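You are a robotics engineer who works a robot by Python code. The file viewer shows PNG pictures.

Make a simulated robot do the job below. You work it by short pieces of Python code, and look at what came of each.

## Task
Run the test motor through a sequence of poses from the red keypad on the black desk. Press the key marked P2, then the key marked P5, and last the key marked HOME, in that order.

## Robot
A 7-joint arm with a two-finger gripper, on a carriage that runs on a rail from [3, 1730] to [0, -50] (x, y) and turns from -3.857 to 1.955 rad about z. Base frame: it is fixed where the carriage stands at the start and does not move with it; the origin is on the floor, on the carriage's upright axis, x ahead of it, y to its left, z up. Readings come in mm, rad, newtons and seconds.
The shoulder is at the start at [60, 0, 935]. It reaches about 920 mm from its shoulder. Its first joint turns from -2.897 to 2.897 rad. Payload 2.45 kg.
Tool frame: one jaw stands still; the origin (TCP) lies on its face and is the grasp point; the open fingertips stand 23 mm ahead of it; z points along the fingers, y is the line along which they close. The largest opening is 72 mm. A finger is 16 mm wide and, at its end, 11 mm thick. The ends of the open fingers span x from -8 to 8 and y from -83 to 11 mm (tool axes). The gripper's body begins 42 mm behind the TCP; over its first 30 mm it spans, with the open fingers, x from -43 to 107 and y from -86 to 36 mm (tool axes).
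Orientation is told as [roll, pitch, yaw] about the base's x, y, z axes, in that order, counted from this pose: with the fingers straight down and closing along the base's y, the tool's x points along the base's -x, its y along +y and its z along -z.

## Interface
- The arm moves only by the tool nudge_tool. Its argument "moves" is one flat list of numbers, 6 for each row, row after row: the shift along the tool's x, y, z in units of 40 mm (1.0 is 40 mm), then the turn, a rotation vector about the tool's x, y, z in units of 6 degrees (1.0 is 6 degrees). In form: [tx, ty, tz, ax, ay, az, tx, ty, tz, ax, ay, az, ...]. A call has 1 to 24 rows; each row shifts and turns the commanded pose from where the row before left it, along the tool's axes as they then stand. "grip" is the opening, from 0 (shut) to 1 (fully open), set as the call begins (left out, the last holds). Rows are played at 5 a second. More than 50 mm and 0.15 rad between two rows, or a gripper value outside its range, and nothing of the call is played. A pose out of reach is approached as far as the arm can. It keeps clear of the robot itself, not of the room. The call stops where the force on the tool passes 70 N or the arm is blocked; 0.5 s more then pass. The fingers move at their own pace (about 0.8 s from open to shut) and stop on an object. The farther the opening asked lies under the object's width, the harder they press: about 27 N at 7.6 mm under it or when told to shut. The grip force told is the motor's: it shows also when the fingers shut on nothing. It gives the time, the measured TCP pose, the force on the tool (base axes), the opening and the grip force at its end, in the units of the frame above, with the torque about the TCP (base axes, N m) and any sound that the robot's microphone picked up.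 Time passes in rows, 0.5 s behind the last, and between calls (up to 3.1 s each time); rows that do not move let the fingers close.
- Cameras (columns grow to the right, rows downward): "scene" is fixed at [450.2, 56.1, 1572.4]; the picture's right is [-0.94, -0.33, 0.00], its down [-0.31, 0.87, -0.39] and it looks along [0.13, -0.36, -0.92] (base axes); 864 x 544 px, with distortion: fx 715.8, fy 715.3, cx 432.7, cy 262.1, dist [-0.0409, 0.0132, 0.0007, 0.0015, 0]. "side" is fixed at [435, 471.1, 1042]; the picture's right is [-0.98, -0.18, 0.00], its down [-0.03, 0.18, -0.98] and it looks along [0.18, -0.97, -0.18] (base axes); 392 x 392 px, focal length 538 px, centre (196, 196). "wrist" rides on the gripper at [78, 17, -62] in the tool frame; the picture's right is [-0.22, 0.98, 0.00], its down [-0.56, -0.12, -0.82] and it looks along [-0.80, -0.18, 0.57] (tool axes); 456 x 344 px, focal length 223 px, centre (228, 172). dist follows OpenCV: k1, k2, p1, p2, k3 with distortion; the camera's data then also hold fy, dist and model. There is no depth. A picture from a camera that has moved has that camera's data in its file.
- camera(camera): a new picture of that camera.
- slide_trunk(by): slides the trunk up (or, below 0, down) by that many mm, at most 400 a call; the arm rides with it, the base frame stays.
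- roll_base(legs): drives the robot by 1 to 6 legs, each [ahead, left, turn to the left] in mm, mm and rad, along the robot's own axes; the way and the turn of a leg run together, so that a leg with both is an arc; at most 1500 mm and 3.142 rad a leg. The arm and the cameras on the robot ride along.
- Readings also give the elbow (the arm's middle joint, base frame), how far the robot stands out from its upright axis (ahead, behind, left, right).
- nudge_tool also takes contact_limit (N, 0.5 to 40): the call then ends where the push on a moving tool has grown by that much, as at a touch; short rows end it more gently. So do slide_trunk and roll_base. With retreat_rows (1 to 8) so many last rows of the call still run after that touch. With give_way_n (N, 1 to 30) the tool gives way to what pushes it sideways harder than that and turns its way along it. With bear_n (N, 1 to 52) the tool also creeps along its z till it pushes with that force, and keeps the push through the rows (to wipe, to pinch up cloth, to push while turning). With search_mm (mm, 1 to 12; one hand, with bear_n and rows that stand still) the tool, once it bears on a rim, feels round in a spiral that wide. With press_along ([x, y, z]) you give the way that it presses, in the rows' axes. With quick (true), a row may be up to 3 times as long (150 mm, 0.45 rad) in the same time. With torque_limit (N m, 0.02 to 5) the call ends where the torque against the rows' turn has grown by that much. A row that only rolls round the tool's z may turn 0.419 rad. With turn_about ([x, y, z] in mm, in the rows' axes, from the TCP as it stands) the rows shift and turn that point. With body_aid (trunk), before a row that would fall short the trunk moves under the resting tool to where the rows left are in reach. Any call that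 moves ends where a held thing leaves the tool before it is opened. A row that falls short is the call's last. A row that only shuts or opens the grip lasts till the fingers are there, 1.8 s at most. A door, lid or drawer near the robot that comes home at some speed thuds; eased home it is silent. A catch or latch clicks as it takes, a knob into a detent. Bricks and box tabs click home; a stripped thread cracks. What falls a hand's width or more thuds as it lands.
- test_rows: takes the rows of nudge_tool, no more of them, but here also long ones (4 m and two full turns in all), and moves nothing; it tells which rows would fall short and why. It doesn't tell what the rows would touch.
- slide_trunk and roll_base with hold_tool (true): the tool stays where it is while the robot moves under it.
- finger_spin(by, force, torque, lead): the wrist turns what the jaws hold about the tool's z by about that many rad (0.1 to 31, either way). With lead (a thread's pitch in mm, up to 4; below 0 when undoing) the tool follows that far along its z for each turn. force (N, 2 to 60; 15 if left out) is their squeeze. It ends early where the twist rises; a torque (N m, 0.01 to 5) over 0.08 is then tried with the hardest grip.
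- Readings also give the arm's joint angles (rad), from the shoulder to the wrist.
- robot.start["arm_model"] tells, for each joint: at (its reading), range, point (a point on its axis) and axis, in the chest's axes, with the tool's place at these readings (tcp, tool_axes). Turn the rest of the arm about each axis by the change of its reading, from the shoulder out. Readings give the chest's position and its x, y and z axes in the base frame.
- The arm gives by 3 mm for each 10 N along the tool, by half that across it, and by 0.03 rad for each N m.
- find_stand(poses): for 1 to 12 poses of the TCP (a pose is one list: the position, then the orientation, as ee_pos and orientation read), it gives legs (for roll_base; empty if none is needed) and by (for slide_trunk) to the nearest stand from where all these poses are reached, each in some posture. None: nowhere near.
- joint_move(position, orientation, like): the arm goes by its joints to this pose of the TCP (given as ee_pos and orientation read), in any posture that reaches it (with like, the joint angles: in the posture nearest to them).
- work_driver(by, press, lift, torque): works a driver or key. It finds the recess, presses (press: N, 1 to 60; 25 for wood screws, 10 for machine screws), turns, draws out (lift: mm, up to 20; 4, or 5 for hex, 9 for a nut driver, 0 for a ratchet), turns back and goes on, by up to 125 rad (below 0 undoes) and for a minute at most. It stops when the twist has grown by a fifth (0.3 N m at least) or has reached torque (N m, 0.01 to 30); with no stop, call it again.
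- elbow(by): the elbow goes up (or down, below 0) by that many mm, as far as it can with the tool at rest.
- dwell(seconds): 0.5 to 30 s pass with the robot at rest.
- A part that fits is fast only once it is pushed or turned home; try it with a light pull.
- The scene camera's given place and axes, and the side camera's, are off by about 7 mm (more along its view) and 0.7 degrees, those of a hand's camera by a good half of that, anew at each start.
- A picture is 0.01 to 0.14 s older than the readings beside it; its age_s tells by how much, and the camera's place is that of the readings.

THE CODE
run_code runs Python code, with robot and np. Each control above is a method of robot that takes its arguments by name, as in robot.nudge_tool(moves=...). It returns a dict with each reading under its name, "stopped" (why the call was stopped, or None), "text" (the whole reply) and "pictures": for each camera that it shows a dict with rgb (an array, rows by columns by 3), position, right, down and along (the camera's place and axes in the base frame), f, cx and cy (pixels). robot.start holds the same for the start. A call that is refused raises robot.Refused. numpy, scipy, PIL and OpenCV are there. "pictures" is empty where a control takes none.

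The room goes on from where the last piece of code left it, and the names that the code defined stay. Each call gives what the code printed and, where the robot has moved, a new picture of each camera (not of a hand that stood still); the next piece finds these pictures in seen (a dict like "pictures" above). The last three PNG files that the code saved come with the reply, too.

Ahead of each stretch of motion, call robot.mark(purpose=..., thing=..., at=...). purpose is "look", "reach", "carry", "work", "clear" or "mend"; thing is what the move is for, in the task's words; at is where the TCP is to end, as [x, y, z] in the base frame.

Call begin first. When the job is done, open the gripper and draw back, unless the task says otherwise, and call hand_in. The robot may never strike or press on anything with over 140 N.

Request:
begin()

```text
The code runs in /workdir/runs/start0.
clock: 0.0
ee_pos: [370.5, -403.7, 1025.4]
orientation: [-0.001, -0.001, -0.001]
wrist_force: [0.8, 0.3, -0.1]
torque: [0.0, -0.02, 0.0]
width: 72.0
finger_force: 0.0
joint angles: [1.011, 0.405, 0.136, 1.553, -0.457, 1.405, -1.265]
elbow: [168.4, -162.9, 1292.7]
trunk travel left (down, up): [-418.0, 172.0]
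robot x, y, heading: [-0.6, -0.5, 0.002]
stands out: [430.0, 228.0, 1941.0, 490.0]
chest position: [0.0, -0.1, 935.1]
chest axes: [[1.0, 0.0, 0.0], [0.0, 1.0, 0.0], [0.0, 0.0, 1.0]]
at 0 s; pictures: scene, wrist, side
```

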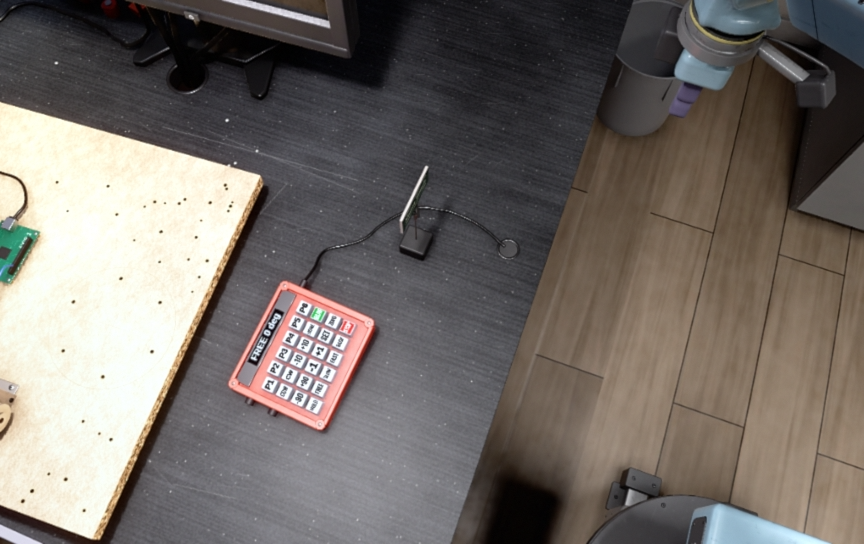

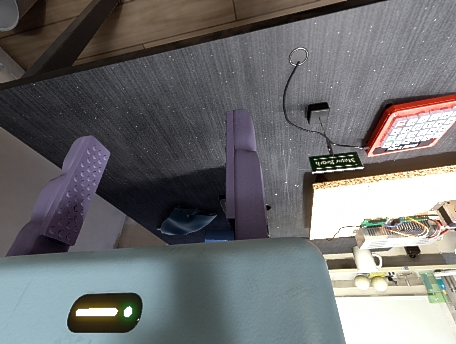

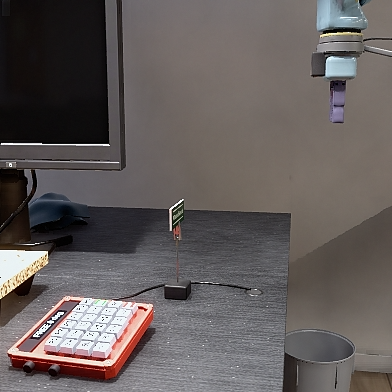

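```python
from PIL import Image
import cv2
s=robot.start
print({k:v for k,v in s.items() if k!='pictures'})
P=s['pictures']
for k,v in P.items():
    print(k,{a:b for a,b in v.items() if a!='rgb'})
def crop(p,box,z,name):
    im=Image.fromarray(np.asarray(p['rgb']).astype(np.uint8)).crop(box)
    im=im.resize((im.width*z,im.height*z),Image.LANCZOS); im.save(name); return im
crop(P['scene'],(220,270,390,440),6,'a.png')
crop(P['side'],(0,280,170,392),6,'b.png')
crop(P['wrist'],(350,80,456,170),8,'c.png')
```

```text
{'stopped': None, 'text': 'clock: 0.0\nee_pos: [370.5, -403.7, 1025.4]\norientation: [-0.001, -0.001, -0.001]\nwrist_force: [0.8, 0.3, -0.1]\ntorque: [0.0, -0.02, 0.0]\nwidth: 72.0\nfinger_force: 0.0\njoint angles: [1.011, 0.405, 0.136, 1.553, -0.457, 1.405, -1.265]\nelbow: [168.4, -162.9, 1292.7]\ntrunk travel left (down, up): [-418.0, 172.0]\nrobot x, y, heading: [-0.6, -0.5, 0.002]\nstands out: [430.0, 228.0, 1941.0, 490.0]\nchest position: [0.0, -0.1, 935.1]\nchest axes: [[1.0, 0.0, 0.0], [0.0, 1.0, 0.0], [0.0, 0.0, 1.0]]', 'clock': 0.0, 'ee_pos': [370.5, -403.7, 1025.4], 'orientation': [-0.001, -0.001, -0.001], 'wrist_force': [0.8, 0.3, -0.1], 'torque': [0.0, -0.02, 0.0], 'width': 72.0, 'finger_force': 0.0, 'joint angles': [1.011, 0.405, 0.136, 1.553, -0.457, 1.405, -1.265], 'elbow': [168.4, -162.9, 1292.7], 'trunk travel left (down, up)': [-418.0, 172.0], 'robot x, y, heading': [-0.6, -0.5, 0.002], 'stands out': [430.0, 228.0, 1941.0, 490.0], 'chest position': [0.0, -0.1, 935.1], 'chest axes': [[1.0, 0.0, 0.0], [0.0, 1.0, 0.0], [0.0, 0.0, 1.0]], 'arm_model': {'at': [1.01124, 0.40509, 0.13544, 1.55282, -0.45797, 1.40464, -1.26554], 'range': [[-2.86234, 2.86234], [-1.46608, 2.05949], [-2.56563, 2.56563], [0.03491, 2.56563], [-2.86234, 2.86234], [-2.86234,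 2.86234], [-3.00197, 3.00197]], 'point': [[60.0, 0.0, -168.4], [60.0, 0.0, 0.0], [85.5, -40.7, 111.9], [167.8, -162.4, 358.1], [237.8, -247.9, 354.7], [370.3, -403.5, 272.3], [370.3, -403.5, 202.3]], 'axis': [[0.0, 0.0, -1.0], [0.8475, 0.5307, 0.0], [0.2092, -0.3341, 0.919], [0.774, 0.631, 0.0532], [0.6013, -0.706, -0.374], [0.8259, 0.26, -0.5003], [-0.0001, -0.0002, -1.0]], 'slides': [False, False, False, False, False, False, False], 'tcp': [370.3, -403.6, 90.7], 'tool_axes': [[-1.0, 0.0002, 0.0001], [0.0002, 1.0, -0.0002], [-0.0001, -0.0002, -1.0]]}}
scene {'position': array([ 450.2,   56.1, 1572.4]), 'right': array([-0.9424, -0.3344,  0.    ]), 'down': array([-0.3083,  0.8691, -0.3868]), 'along': array([ 0.1293, -0.3645, -0.9222]), 'f': 715.8, 'cx': 432.7, 'cy': 262.1, 'fy': 715.3, 'dist': array([-0.0409,  0.0132,  0.0007,  0.0015,  0.    ]), 'model': 'radial', 'age_s': 0.096}
wrist {'position': array([ 293.4, -386.7, 1088.1]), 'right': array([2.174e-01, 9.761e-01, 8.000e-04]), 'down': array([ 0.5605, -0.1256,  0.8186]), 'along': array([ 0.7991, -0.1775, -0.5743]), 'f': 222.8, 'cx': 228.0, 'cy': 172.0, 'age_s': 0.052}
side {'position': array([ 435. ,  471.1, 1042. ]), 'right': array([-0.9831, -0.1832,  0.    ]), 'down': array([-0.0334,  0.1793, -0.9832]), 'along': array([ 0.1801, -0.9666, -0.1824]), 'f': 538.5, 'cx': 196.0, 'cy': 196.0, 'age_s': 0.11}
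at 0 s; pictures: a.png, b.png, c.png
```

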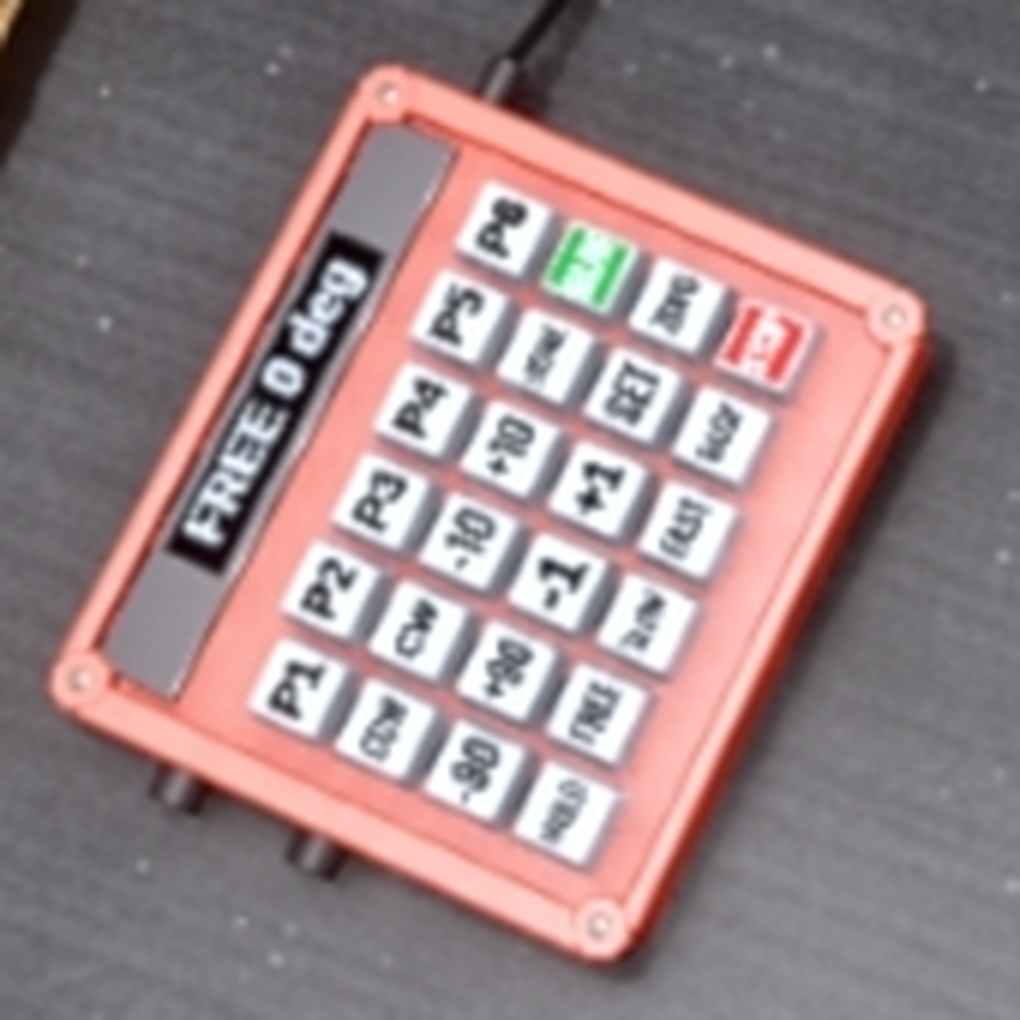

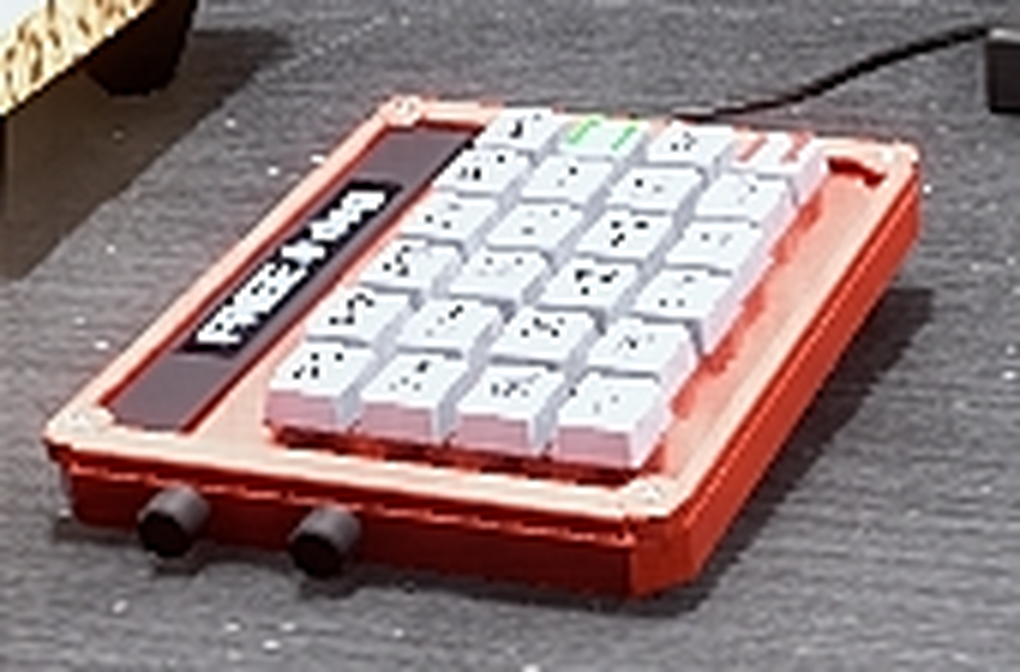

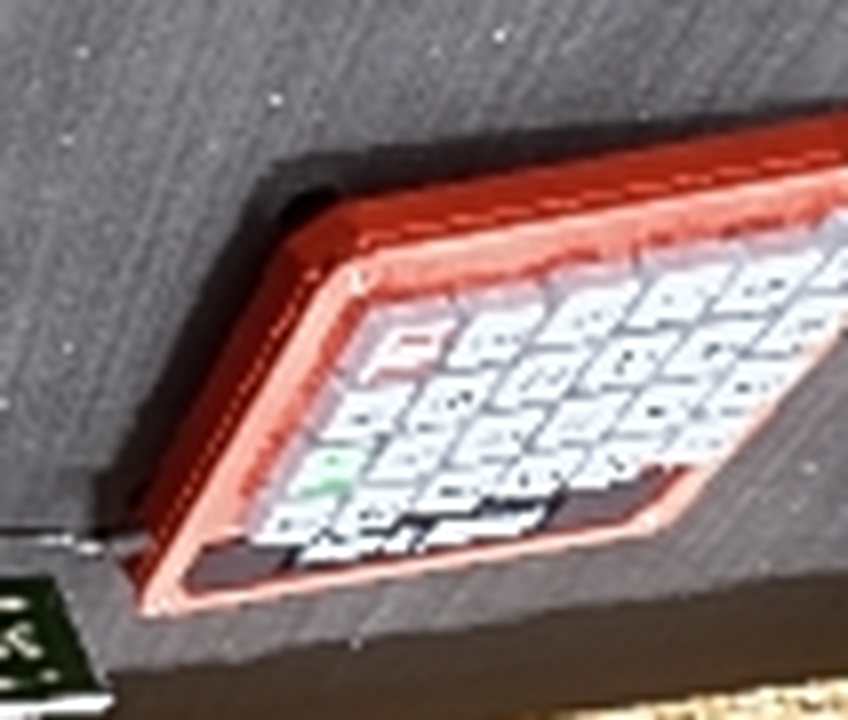

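```python
def avg(cam,n=8):
    ps=[robot.camera(camera=cam)['pictures'][cam] for i in range(n)]
    p=dict(ps[-1]); p['rgb']=np.mean([np.asarray(q['rgb'],float) for q in ps],0); return p
A={c:avg(c) for c in ['scene','side','wrist']}
def ray(p,uv):
    K=np.array([[p['f'],0,p['cx']],[0,p.get('fy',p['f']),p['cy']],[0,0,1]])
    d=np.array(p.get('dist',np.zeros(5)),float)
    x,y=cv2.undistortPoints(np.array([[uv]],float),K,d)[0,0]
    v=x*np.array(p['right'])+y*np.array(p['down'])+np.array(p['along'])
    return np.array(p['position'],float),v/np.linalg.norm(v)
def proj(p,X):
    K=np.array([[p['f'],0,p['cx']],[0,p.get('fy',p['f']),p['cy']],[0,0,1]])
    d=np.array(p.get('dist',np.zeros(5)),float)
    R=np.array([p['right'],p['down'],p['along']])
    Y=(np.atleast_2d(X)-p['position'])@R.T
    return cv2.projectPoints(Y,np.zeros(3),np.zeros(3),K,d)[0][:,0]
def tri(rs):
    M=np.zeros((3,3));b=np.zeros(3)
    for o,v in rs:
        Q=np.eye(3)-np.outer(v,v);M+=Q;b+=Q@o
    X=np.linalg.solve(M,b)
    return X,[np.linalg.norm(np.cross(X-o,v)) for o,v in rs]
sc=lambda u,v:(220+u/6-.5,270+v/6-.5)
sd=lambda u,v:(u/6-.5,280+v/6-.5)
wr=lambda u,v:(350+u/8-.5,80+v/8-.5)
pts={'sFR':(sc(388,95),sd(403,107),wr(163,603)),'sNR':(sc(897,316),sd(886,152),wr(355,275)),'sFL':(sc(78,680),sd(82,420),wr(650,522)),'sNL':(sc(598,924),sd(648,492),None),
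'P1':(sc(298,689),sd(322,366),None),'P2':(sc(330,589),sd(358,309),None),'P5':(sc(458,317),sd(482,170),wr(375,513)),'P6':(sc(503,228),sd(520,127),wr(295,523)),'HOME':(sc(545,355),sd(568,178),wr(412,458)),'RUN':(sc(590,266),sd(604,132),wr(330,470)),'STOP':(sc(765,344),sd(773,148),wr(405,352)),'HOLD':(sc(563,812),sd(608,398),None)}
for k,(a,b,c) in pts.items():
    rs=[ray(A['scene'],a),ray(A['side'],b)]
    X,e=tri(rs); print(k,X.round(1),np.round(e,1),end=' ')
    if c: 
        X,e=tri(rs+[ray(A['wrist'],c)]); print(X.round(1),np.round(e,1),end='')
    print()
im=crop(A['scene'],(220,270,390,440),6,'a.png'); im.rotate(-65,Image.BICUBIC).save('a.png')
crop(A['side'],(0,0,392,392),3,'b.png')
crop(A['wrist'],(0,0,456,344),3,'c.png')
```

```text
sFR [ 724.2 -169.3  776.9] [5.7 5.7] [ 724.  -168.   779.2] [6.4 5.3 2. ]
sNR [ 611.1 -160.6  778.4] [5.2 5.2] [ 611.1 -159.6  779.8] [5.5 4.9 1. ]
sFL [734.5 -43.4 762.8] [4.1 4.1] [733.9 -41.9 765.9] [4.9 3.8 2.2]
sNL [621.5 -34.8 763.8] [3.5 3.5] 
P1 [691.4 -54.9 772. ] [4.4 4.4] 
P2 [693.  -74.3 774.5] [4.4 4.4] 
P5 [ 690.6 -131.   780.1] [4.8 4.8] [ 690.4 -129.5  783.1] [5.8 4.4 2.6]
P6 [ 689.4 -150.1  782.2] [5.2 5.2] [ 689.1 -148.7  784.7] [5.9 4.8 2. ]
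HOME [ 671.3 -129.7  780.4] [4.6 4.6] [ 671.2 -128.2  783.1] [5.4 4.2 2.2]
RUN [ 669.9 -148.5  783.2] [5.1 5.1] [ 669.8 -147.3  785.2] [5.7 4.7 1.6]
STOP [ 631.6 -145.3  783.8] [4.9 4.9] [ 631.7 -144.5  785.3] [5.4 4.5 1.4]
HOLD [634.2 -50.6 772.9] [3.8 3.8]
at 0 s; pictures: a.png, b.png, c.png
```

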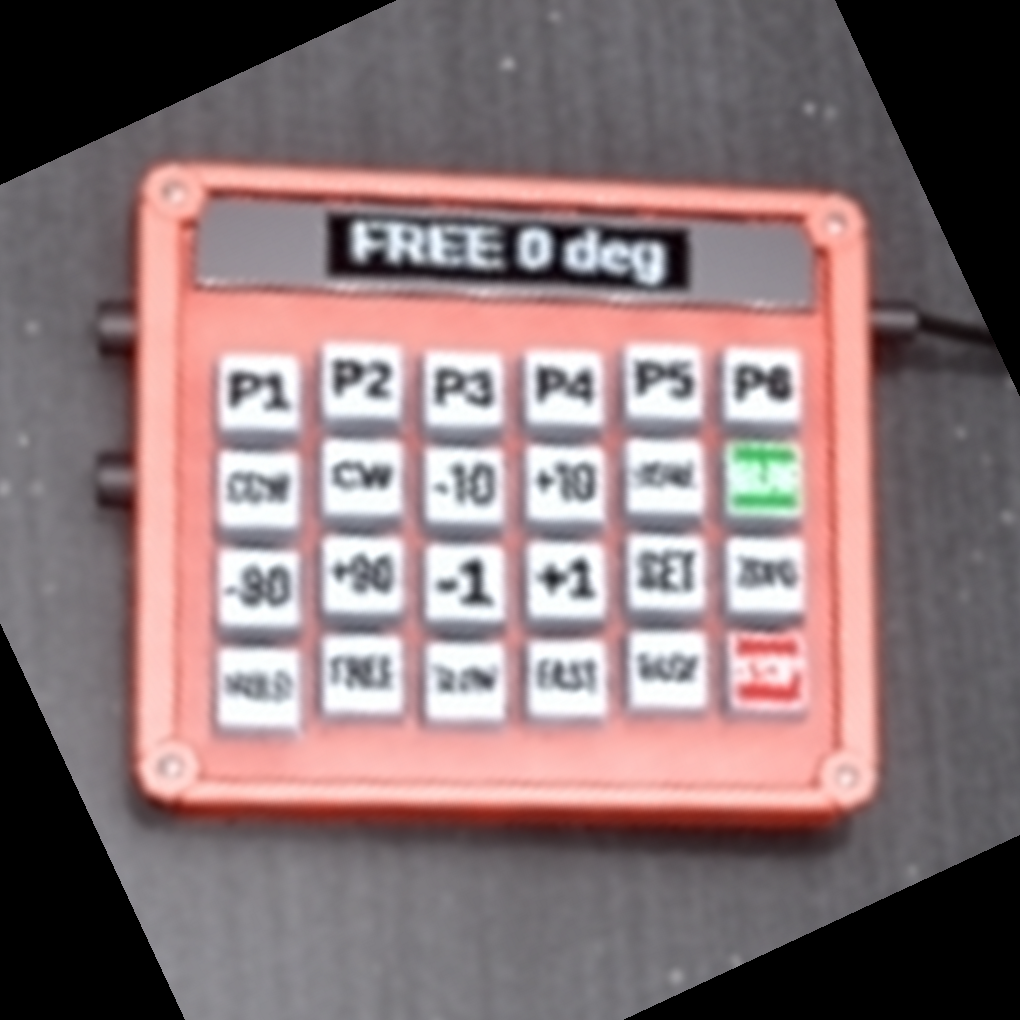

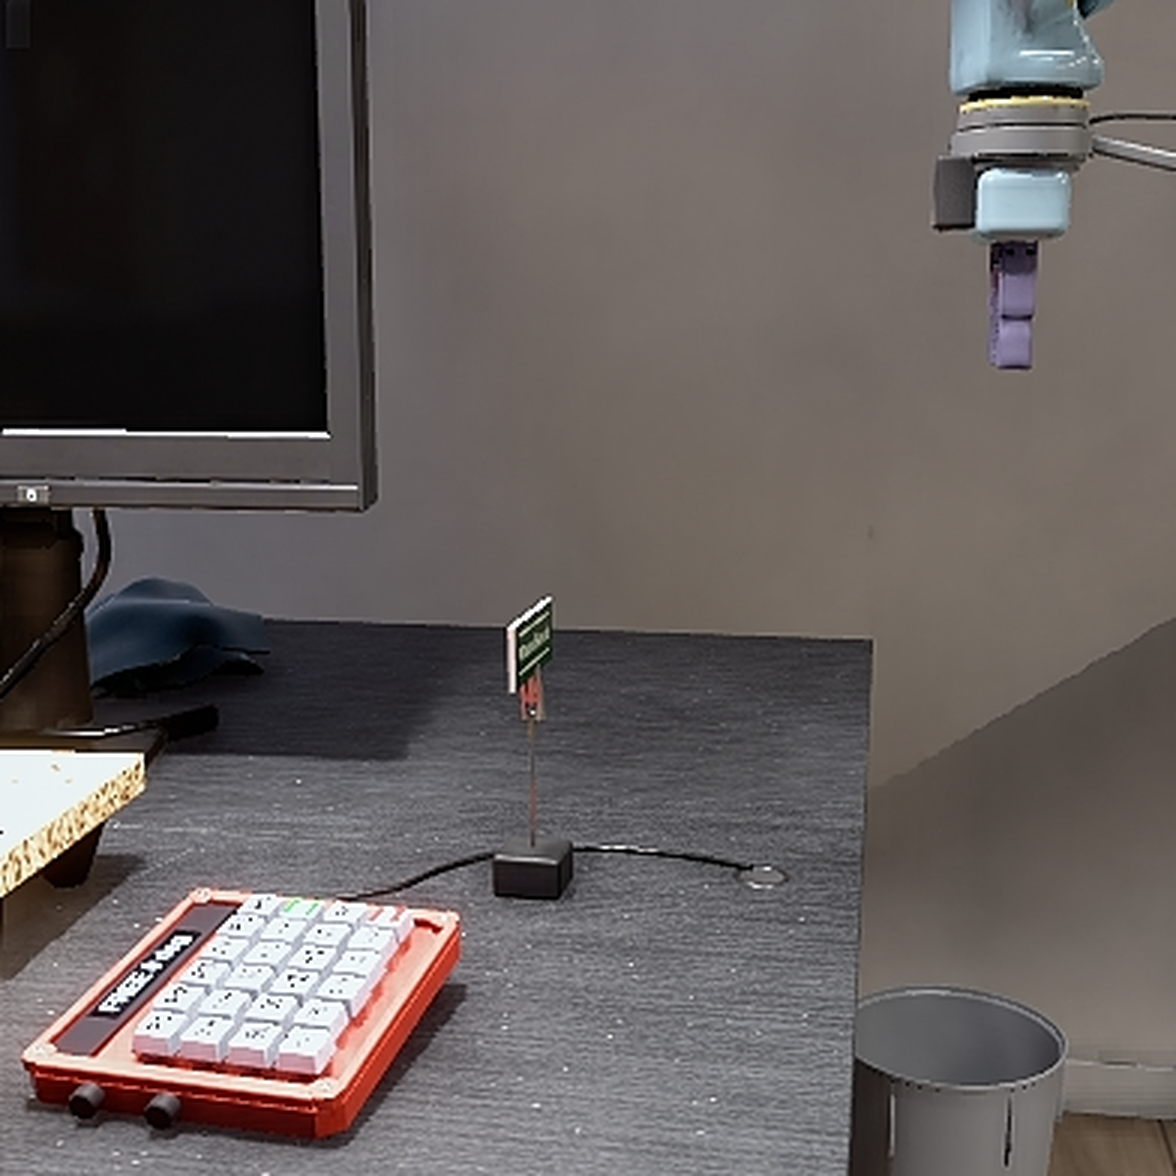

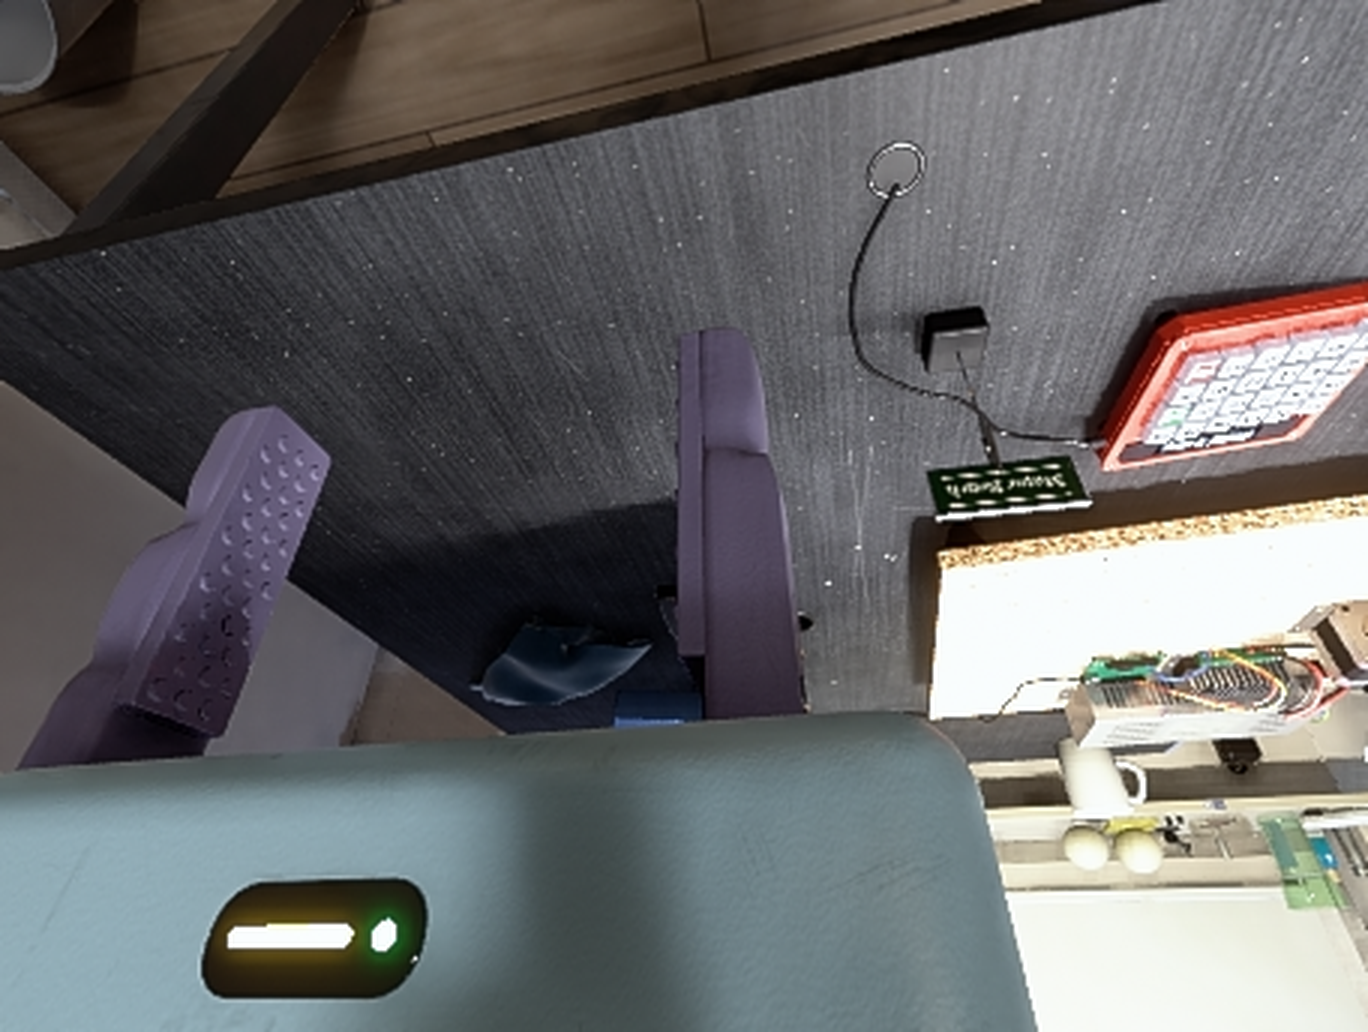

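```python
from scipy.spatial.transform import Rotation as Rot, Slerp
for n,a,b in [('sign near top',(400.5,222),(511/3,625/3)),('sign far top',(427,166),(549/3,597/3)),('sign base top',(416,238),(533/3,848/3)),('ring',(508,248),(764/3,877/3)),('mon corner',(351,56),(366/3,510/3)),('board corner',(261,176),(143/3,754/3))]:
    X,e=tri([ray(A['scene'],a),ray(A['side'],b)]);print(n,X.round(0),np.round(e,1))
R0=np.diag([-1.,1,-1])
def Rof(o): return Rot.from_euler('xyz',o).as_matrix()@R0
def oof(R): return Rot.from_matrix(R@R0.T).as_euler('xyz')
def rows_from(p0,Ra,poses):
    out=[]
    for p,R in poses:
        out+=list(Ra.T@(p-p0)/40)+list(np.degrees(Rot.from_matrix(Ra.T@R).as_rotvec())/6)
        p0,Ra=p,R
    return [float(x) for x in out]
Rp=Rof([np.radians(-17),0,np.radians(-4.5)])
print(Rp.round(3))
tip=np.array([0,5.5,23.])
nrm=np.array([0.015,0.11,0.994]);nrm/=np.linalg.norm(nrm)
P2=np.array([693,-73,777.])
goal=P2+nrm*55-Rp@tip
p0=np.array(s['ee_pos']);Rs=Rof(s['orientation'])
sl=Slerp([0,1],Rot.from_matrix([Rs,Rp]))
c1=p0+np.array([110,130,-10]);c2=goal+np.array([-40,-10,130])
N=18
def bez(t): return (1-t)**3*p0+3*(1-t)**2*t*c1+3*(1-t)*t*t*c2+t**3*goal
tt=np.linspace(0,1,500);B=np.array([bez(t) for t in tt]);L=np.r_[0,np.cumsum(np.linalg.norm(np.diff(B,axis=0),axis=1))]
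w=np.minimum(1,np.minimum((np.arange(N)+.7)/3.5,(N-np.arange(N)-.3)/5));u=np.cumsum(w)/w.sum()
poses=[(bez(np.interp(x*L[-1],L,tt)),sl(min(x,1)).as_matrix()) for x in u]
for p,R in poses: print(p.round(0),(p+R@[0,-83,23]).round(0))
mv=rows_from(p0,Rs,poses)
print(np.linalg.norm(np.reshape(mv,(-1,6))[:,:3],axis=1)*40)
print(robot.test_rows(moves=mv)['text'])
```

```text
sign near top [ 599. -246.  888.] [5.5 5.5]
sign far top [ 597. -320.  887.] [6. 6.]
sign base top [ 599. -286.  765.] [5.2 5.2]
ring [ 487. -321.  745.] [3.8 3.8]
mon corner [ 722. -411.  916.] [6.9 6.9]
board corner [ 804. -284.  803.] [7.3 7.3]
[[-0.997  0.075 -0.023]
 [ 0.078  0.953 -0.291]
 [-0.    -0.292 -0.956]]
[ 375. -398. 1025.] [ 375. -481. 1002.]
[ 387. -384. 1024.] [ 386. -468. 1002.]
[ 405. -363. 1022.] [ 405. -446. 1001.]
[ 429. -335. 1018.] [ 428. -419. 1000.]
[ 453. -307. 1014.] [ 452. -391.  998.]
[ 478. -279. 1010.] [ 475. -364.  995.]
[ 502. -252. 1004.] [ 499. -337.  991.]
[ 526. -225.  997.] [ 523. -310.  985.]
[ 550. -198.  989.] [ 547. -284.  979.]
[ 575. -172.  978.] [ 570. -258.  970.]
[ 599. -147.  966.] [ 594. -233.  960.]
[ 622. -123.  951.] [ 617. -209.  947.]
[ 645. -101.  932.] [ 640. -187.  930.]
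[665. -84. 910.] [ 660. -169.  909.]
[679. -73. 889.] [ 673. -159.  890.]
[688. -68. 872.] [ 681. -154.  873.]
[692. -66. 860.] [ 686. -152.  862.]
[694. -65. 855.] [ 687. -151.  858.]
[ 7.39705851 17.96464227 28.5319313  36.9854278  36.985423   36.98505559
 36.98467742 36.98404106 36.98315302 36.98133267 36.97807318 36.9714088
 36.95682209 34.71714644 27.32599376 19.94896072 12.56868613  5.1776781 ]
every row is in reach
at 0 s; pictures: scene, wrist, side
```

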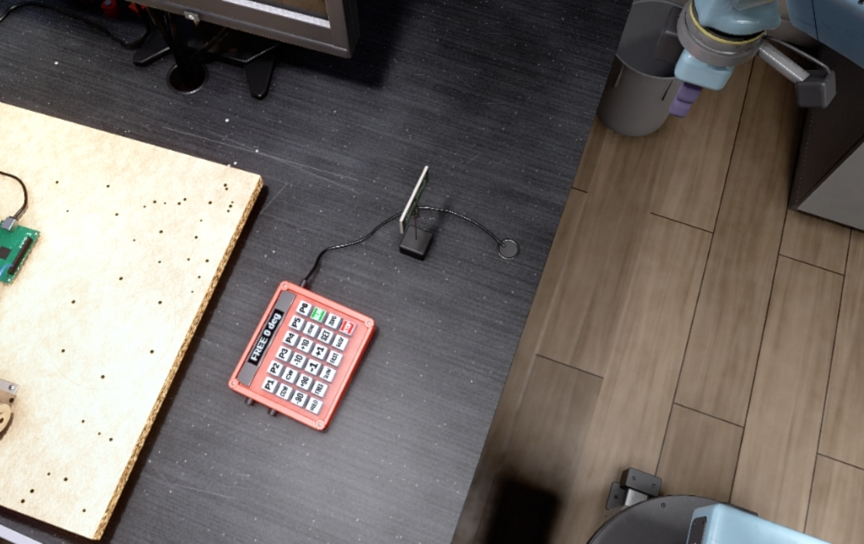

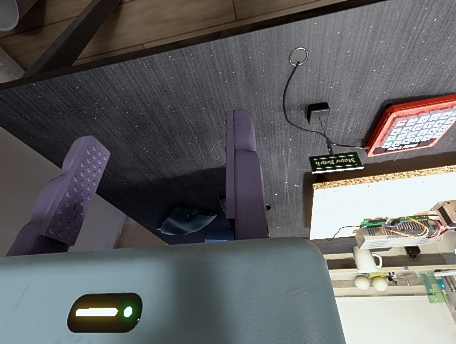

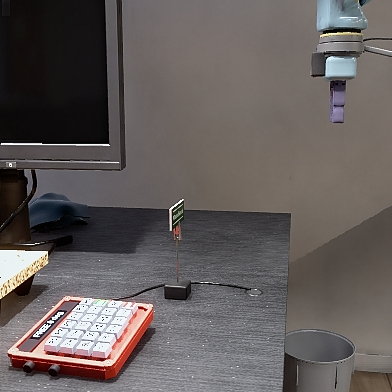

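```python
robot.mark(purpose="reach",thing="key marked P2",at=[float(x) for x in goal])
r=robot.nudge_tool(moves=mv)
print(r['text'])
cmd_p,cmd_R=goal.copy(),Rp.copy()
r1=r
B1={c:avg(c,4) for c in ['scene','side','wrist']}
print({a:b for a,b in B1['wrist'].items() if a!='rgb'})
crop(B1['wrist'],(0,0,456,344),3,'a.png')
crop(B1['side'],(0,190,200,392),5,'b.png')
```

```text
clock: 4.0
ee_pos: [692.9, -65.6, 854.9]
orientation: [-0.297, -0.004, -0.078]
wrist_force: [0.0, 0.1, -0.4]
torque: [0.01, 0.02, 0.01]
width: 72.0
finger_force: 0.1
joint angles: [0.075, 0.887, 0.106, 1.225, -0.789, 1.286, -0.075]
elbow: [398.7, -19.4, 1164.2]
joints allow a turn about the tool's z of: [4.887, -2.967]
trunk travel left (down, up): [-418.0, 172.0]
robot x, y, heading: [-0.6, -0.5, 0.002]
stands out: [748.0, 228.0, 1941.0, 260.0]
chest position: [0.0, -0.0, 935.1]
chest axes: [[1.0, 0.0, 0.0], [0.0, 1.0, -0.0001], [0.0, 0.0001, 1.0]]
{'position': array([617.8, -25. , 909.6]), 'right': array([ 0.2909,  0.9129, -0.2862]), 'down': array([0.5654, 0.0773, 0.8212]), 'along': array([ 0.7718, -0.4008, -0.4937]), 'f': 222.8, 'cx': 228.0, 'cy': 172.0, 'age_s': 0.041}
at 4 s; pictures: scene, wrist, side, a.png, b.png
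```

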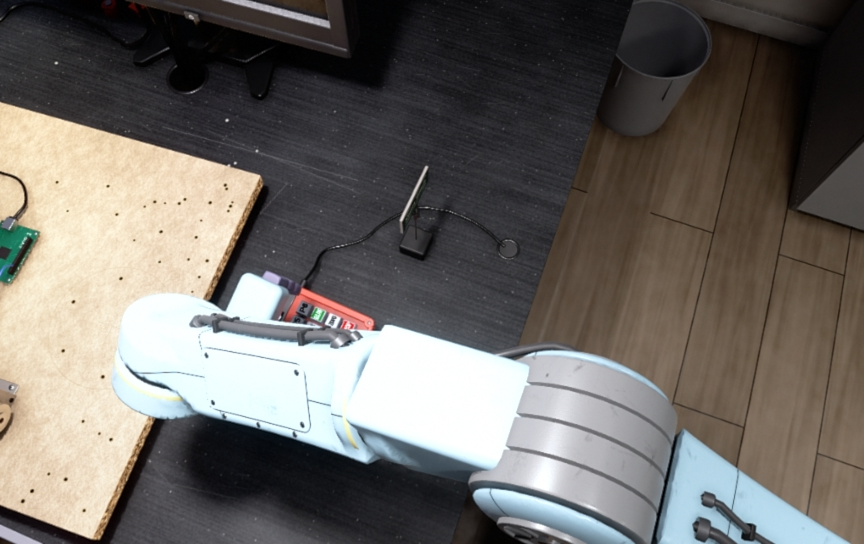

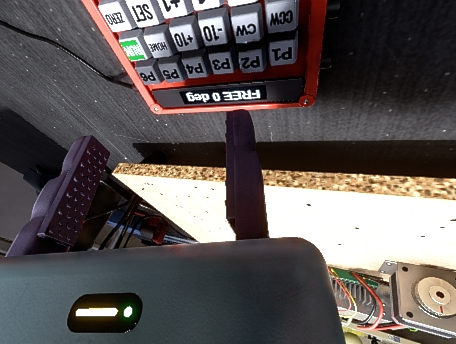

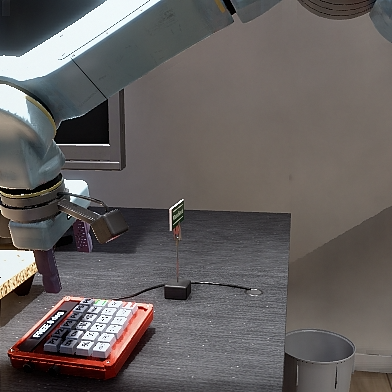

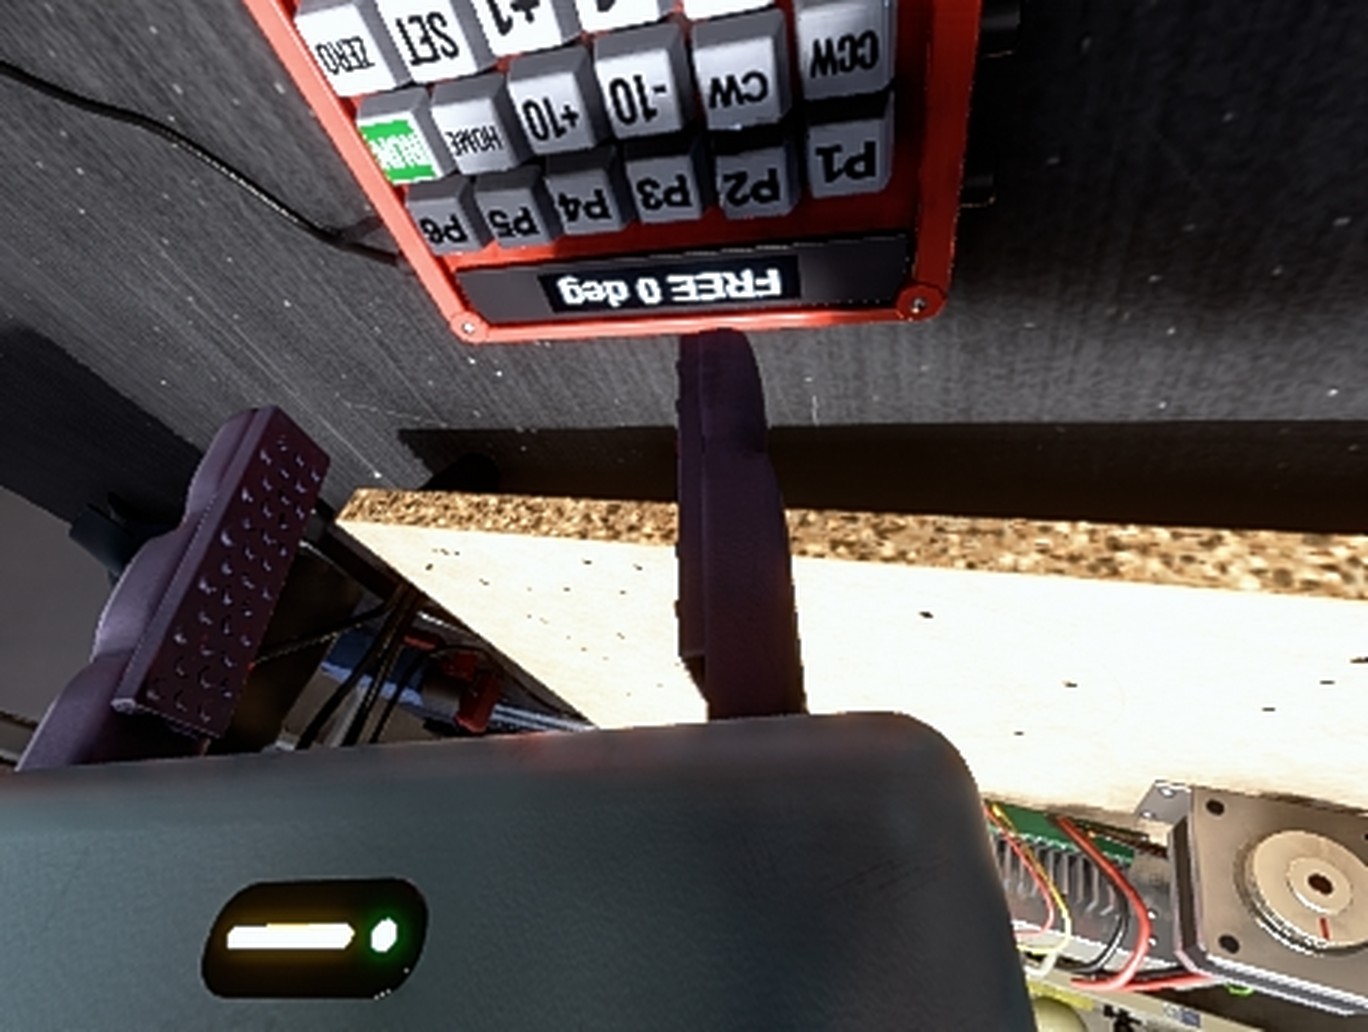

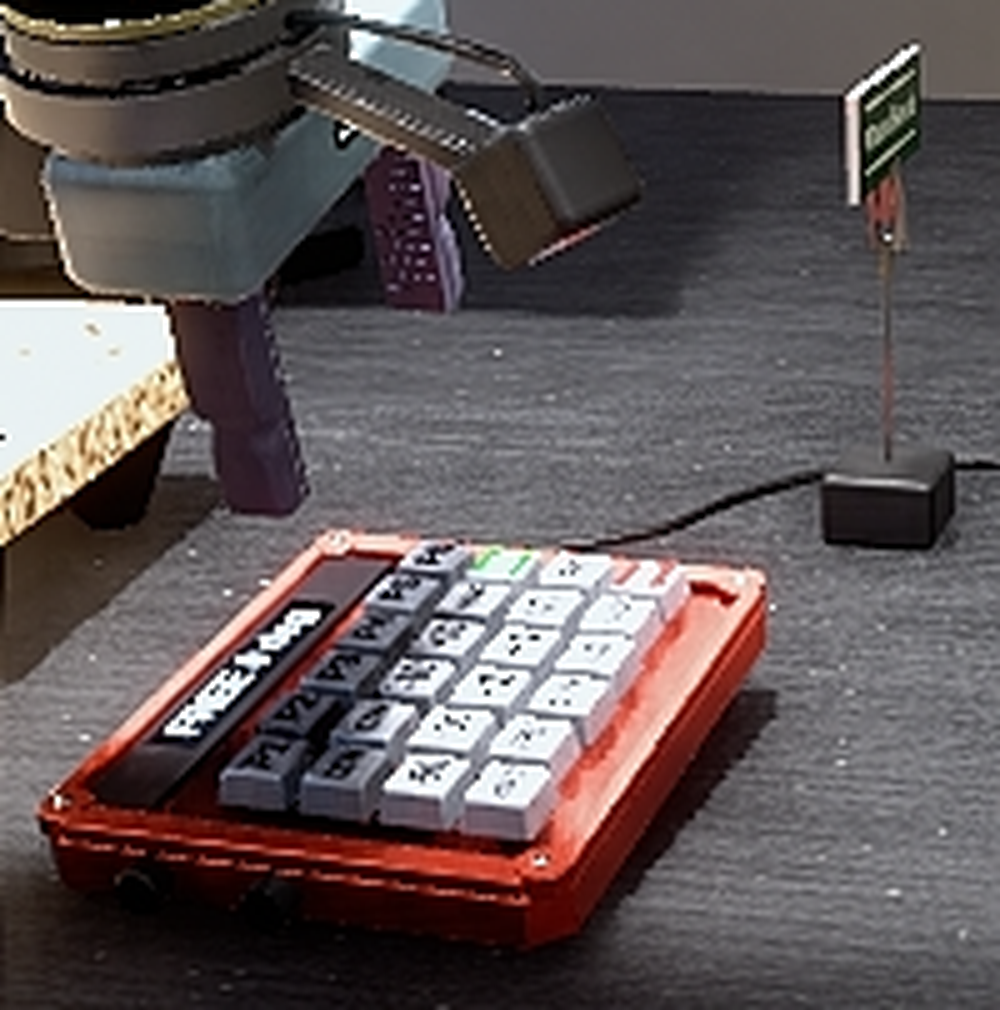

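```python
from PIL import ImageDraw
def cropm(p,box,z,name,marks=[],gam=1):
    q=dict(p);q['rgb']=255*(np.asarray(p['rgb'],float)/255)**gam
    im=crop(q,box,z,name);d=ImageDraw.Draw(im)
    for u,v in marks:
        x,y=(u+.5-box[0])*z,(v+.5-box[1])*z
        d.ellipse([x-3,y-3,x+3,y+3],fill=(0,255,0))
    im.save(name);return im
fc=np.array([[x,y,23] for x in(-8,8) for y in (0,11,-72,-83)],float)
def T(r): return np.array(r['ee_pos']),Rof(r['orientation'])
p,R=T(r1)
cropm(B1['wrist'],(100,0,330,125),6,'a.png',gam=.6)
cropm(A['wrist'],(30,95,280,255),5,'b.png',proj(B1['wrist'],p+fc@R.T),gam=.8)
i1=cropm(B1['side'],(25,215,105,300),8,'c.png',proj(B1['side'],p+fc@R.T),gam=.6)
p,R=T(s)
i2=cropm(A['side'],(300,55,380,140),8,'c.png',proj(A['side'],p+fc@R.T),gam=.8)
im=Image.new('RGB',(1280,680));im.paste(i1,(0,0));im.paste(i2,(640,0));im.save('c.png')
for rr,pp in((s,A),(r1,B1)):
    p,R=T(rr);w=pp['wrist'];print(R.T@(w['position']-p),R.T@w['right'],R.T@w['along'])
```

```text
[ 77.0542229   16.86010598 -62.7939771 ] [-0.21642448  0.97631584 -0.00155989] [-0.7987024  -0.17612562  0.5752754 ]
[ 77.81582775  17.00945021 -62.73623798] [-0.21773496  0.97596559  0.00152068] [-0.79870288 -0.17916196  0.57448261]
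at 4 s; pictures: a.png, b.png, c.png
```

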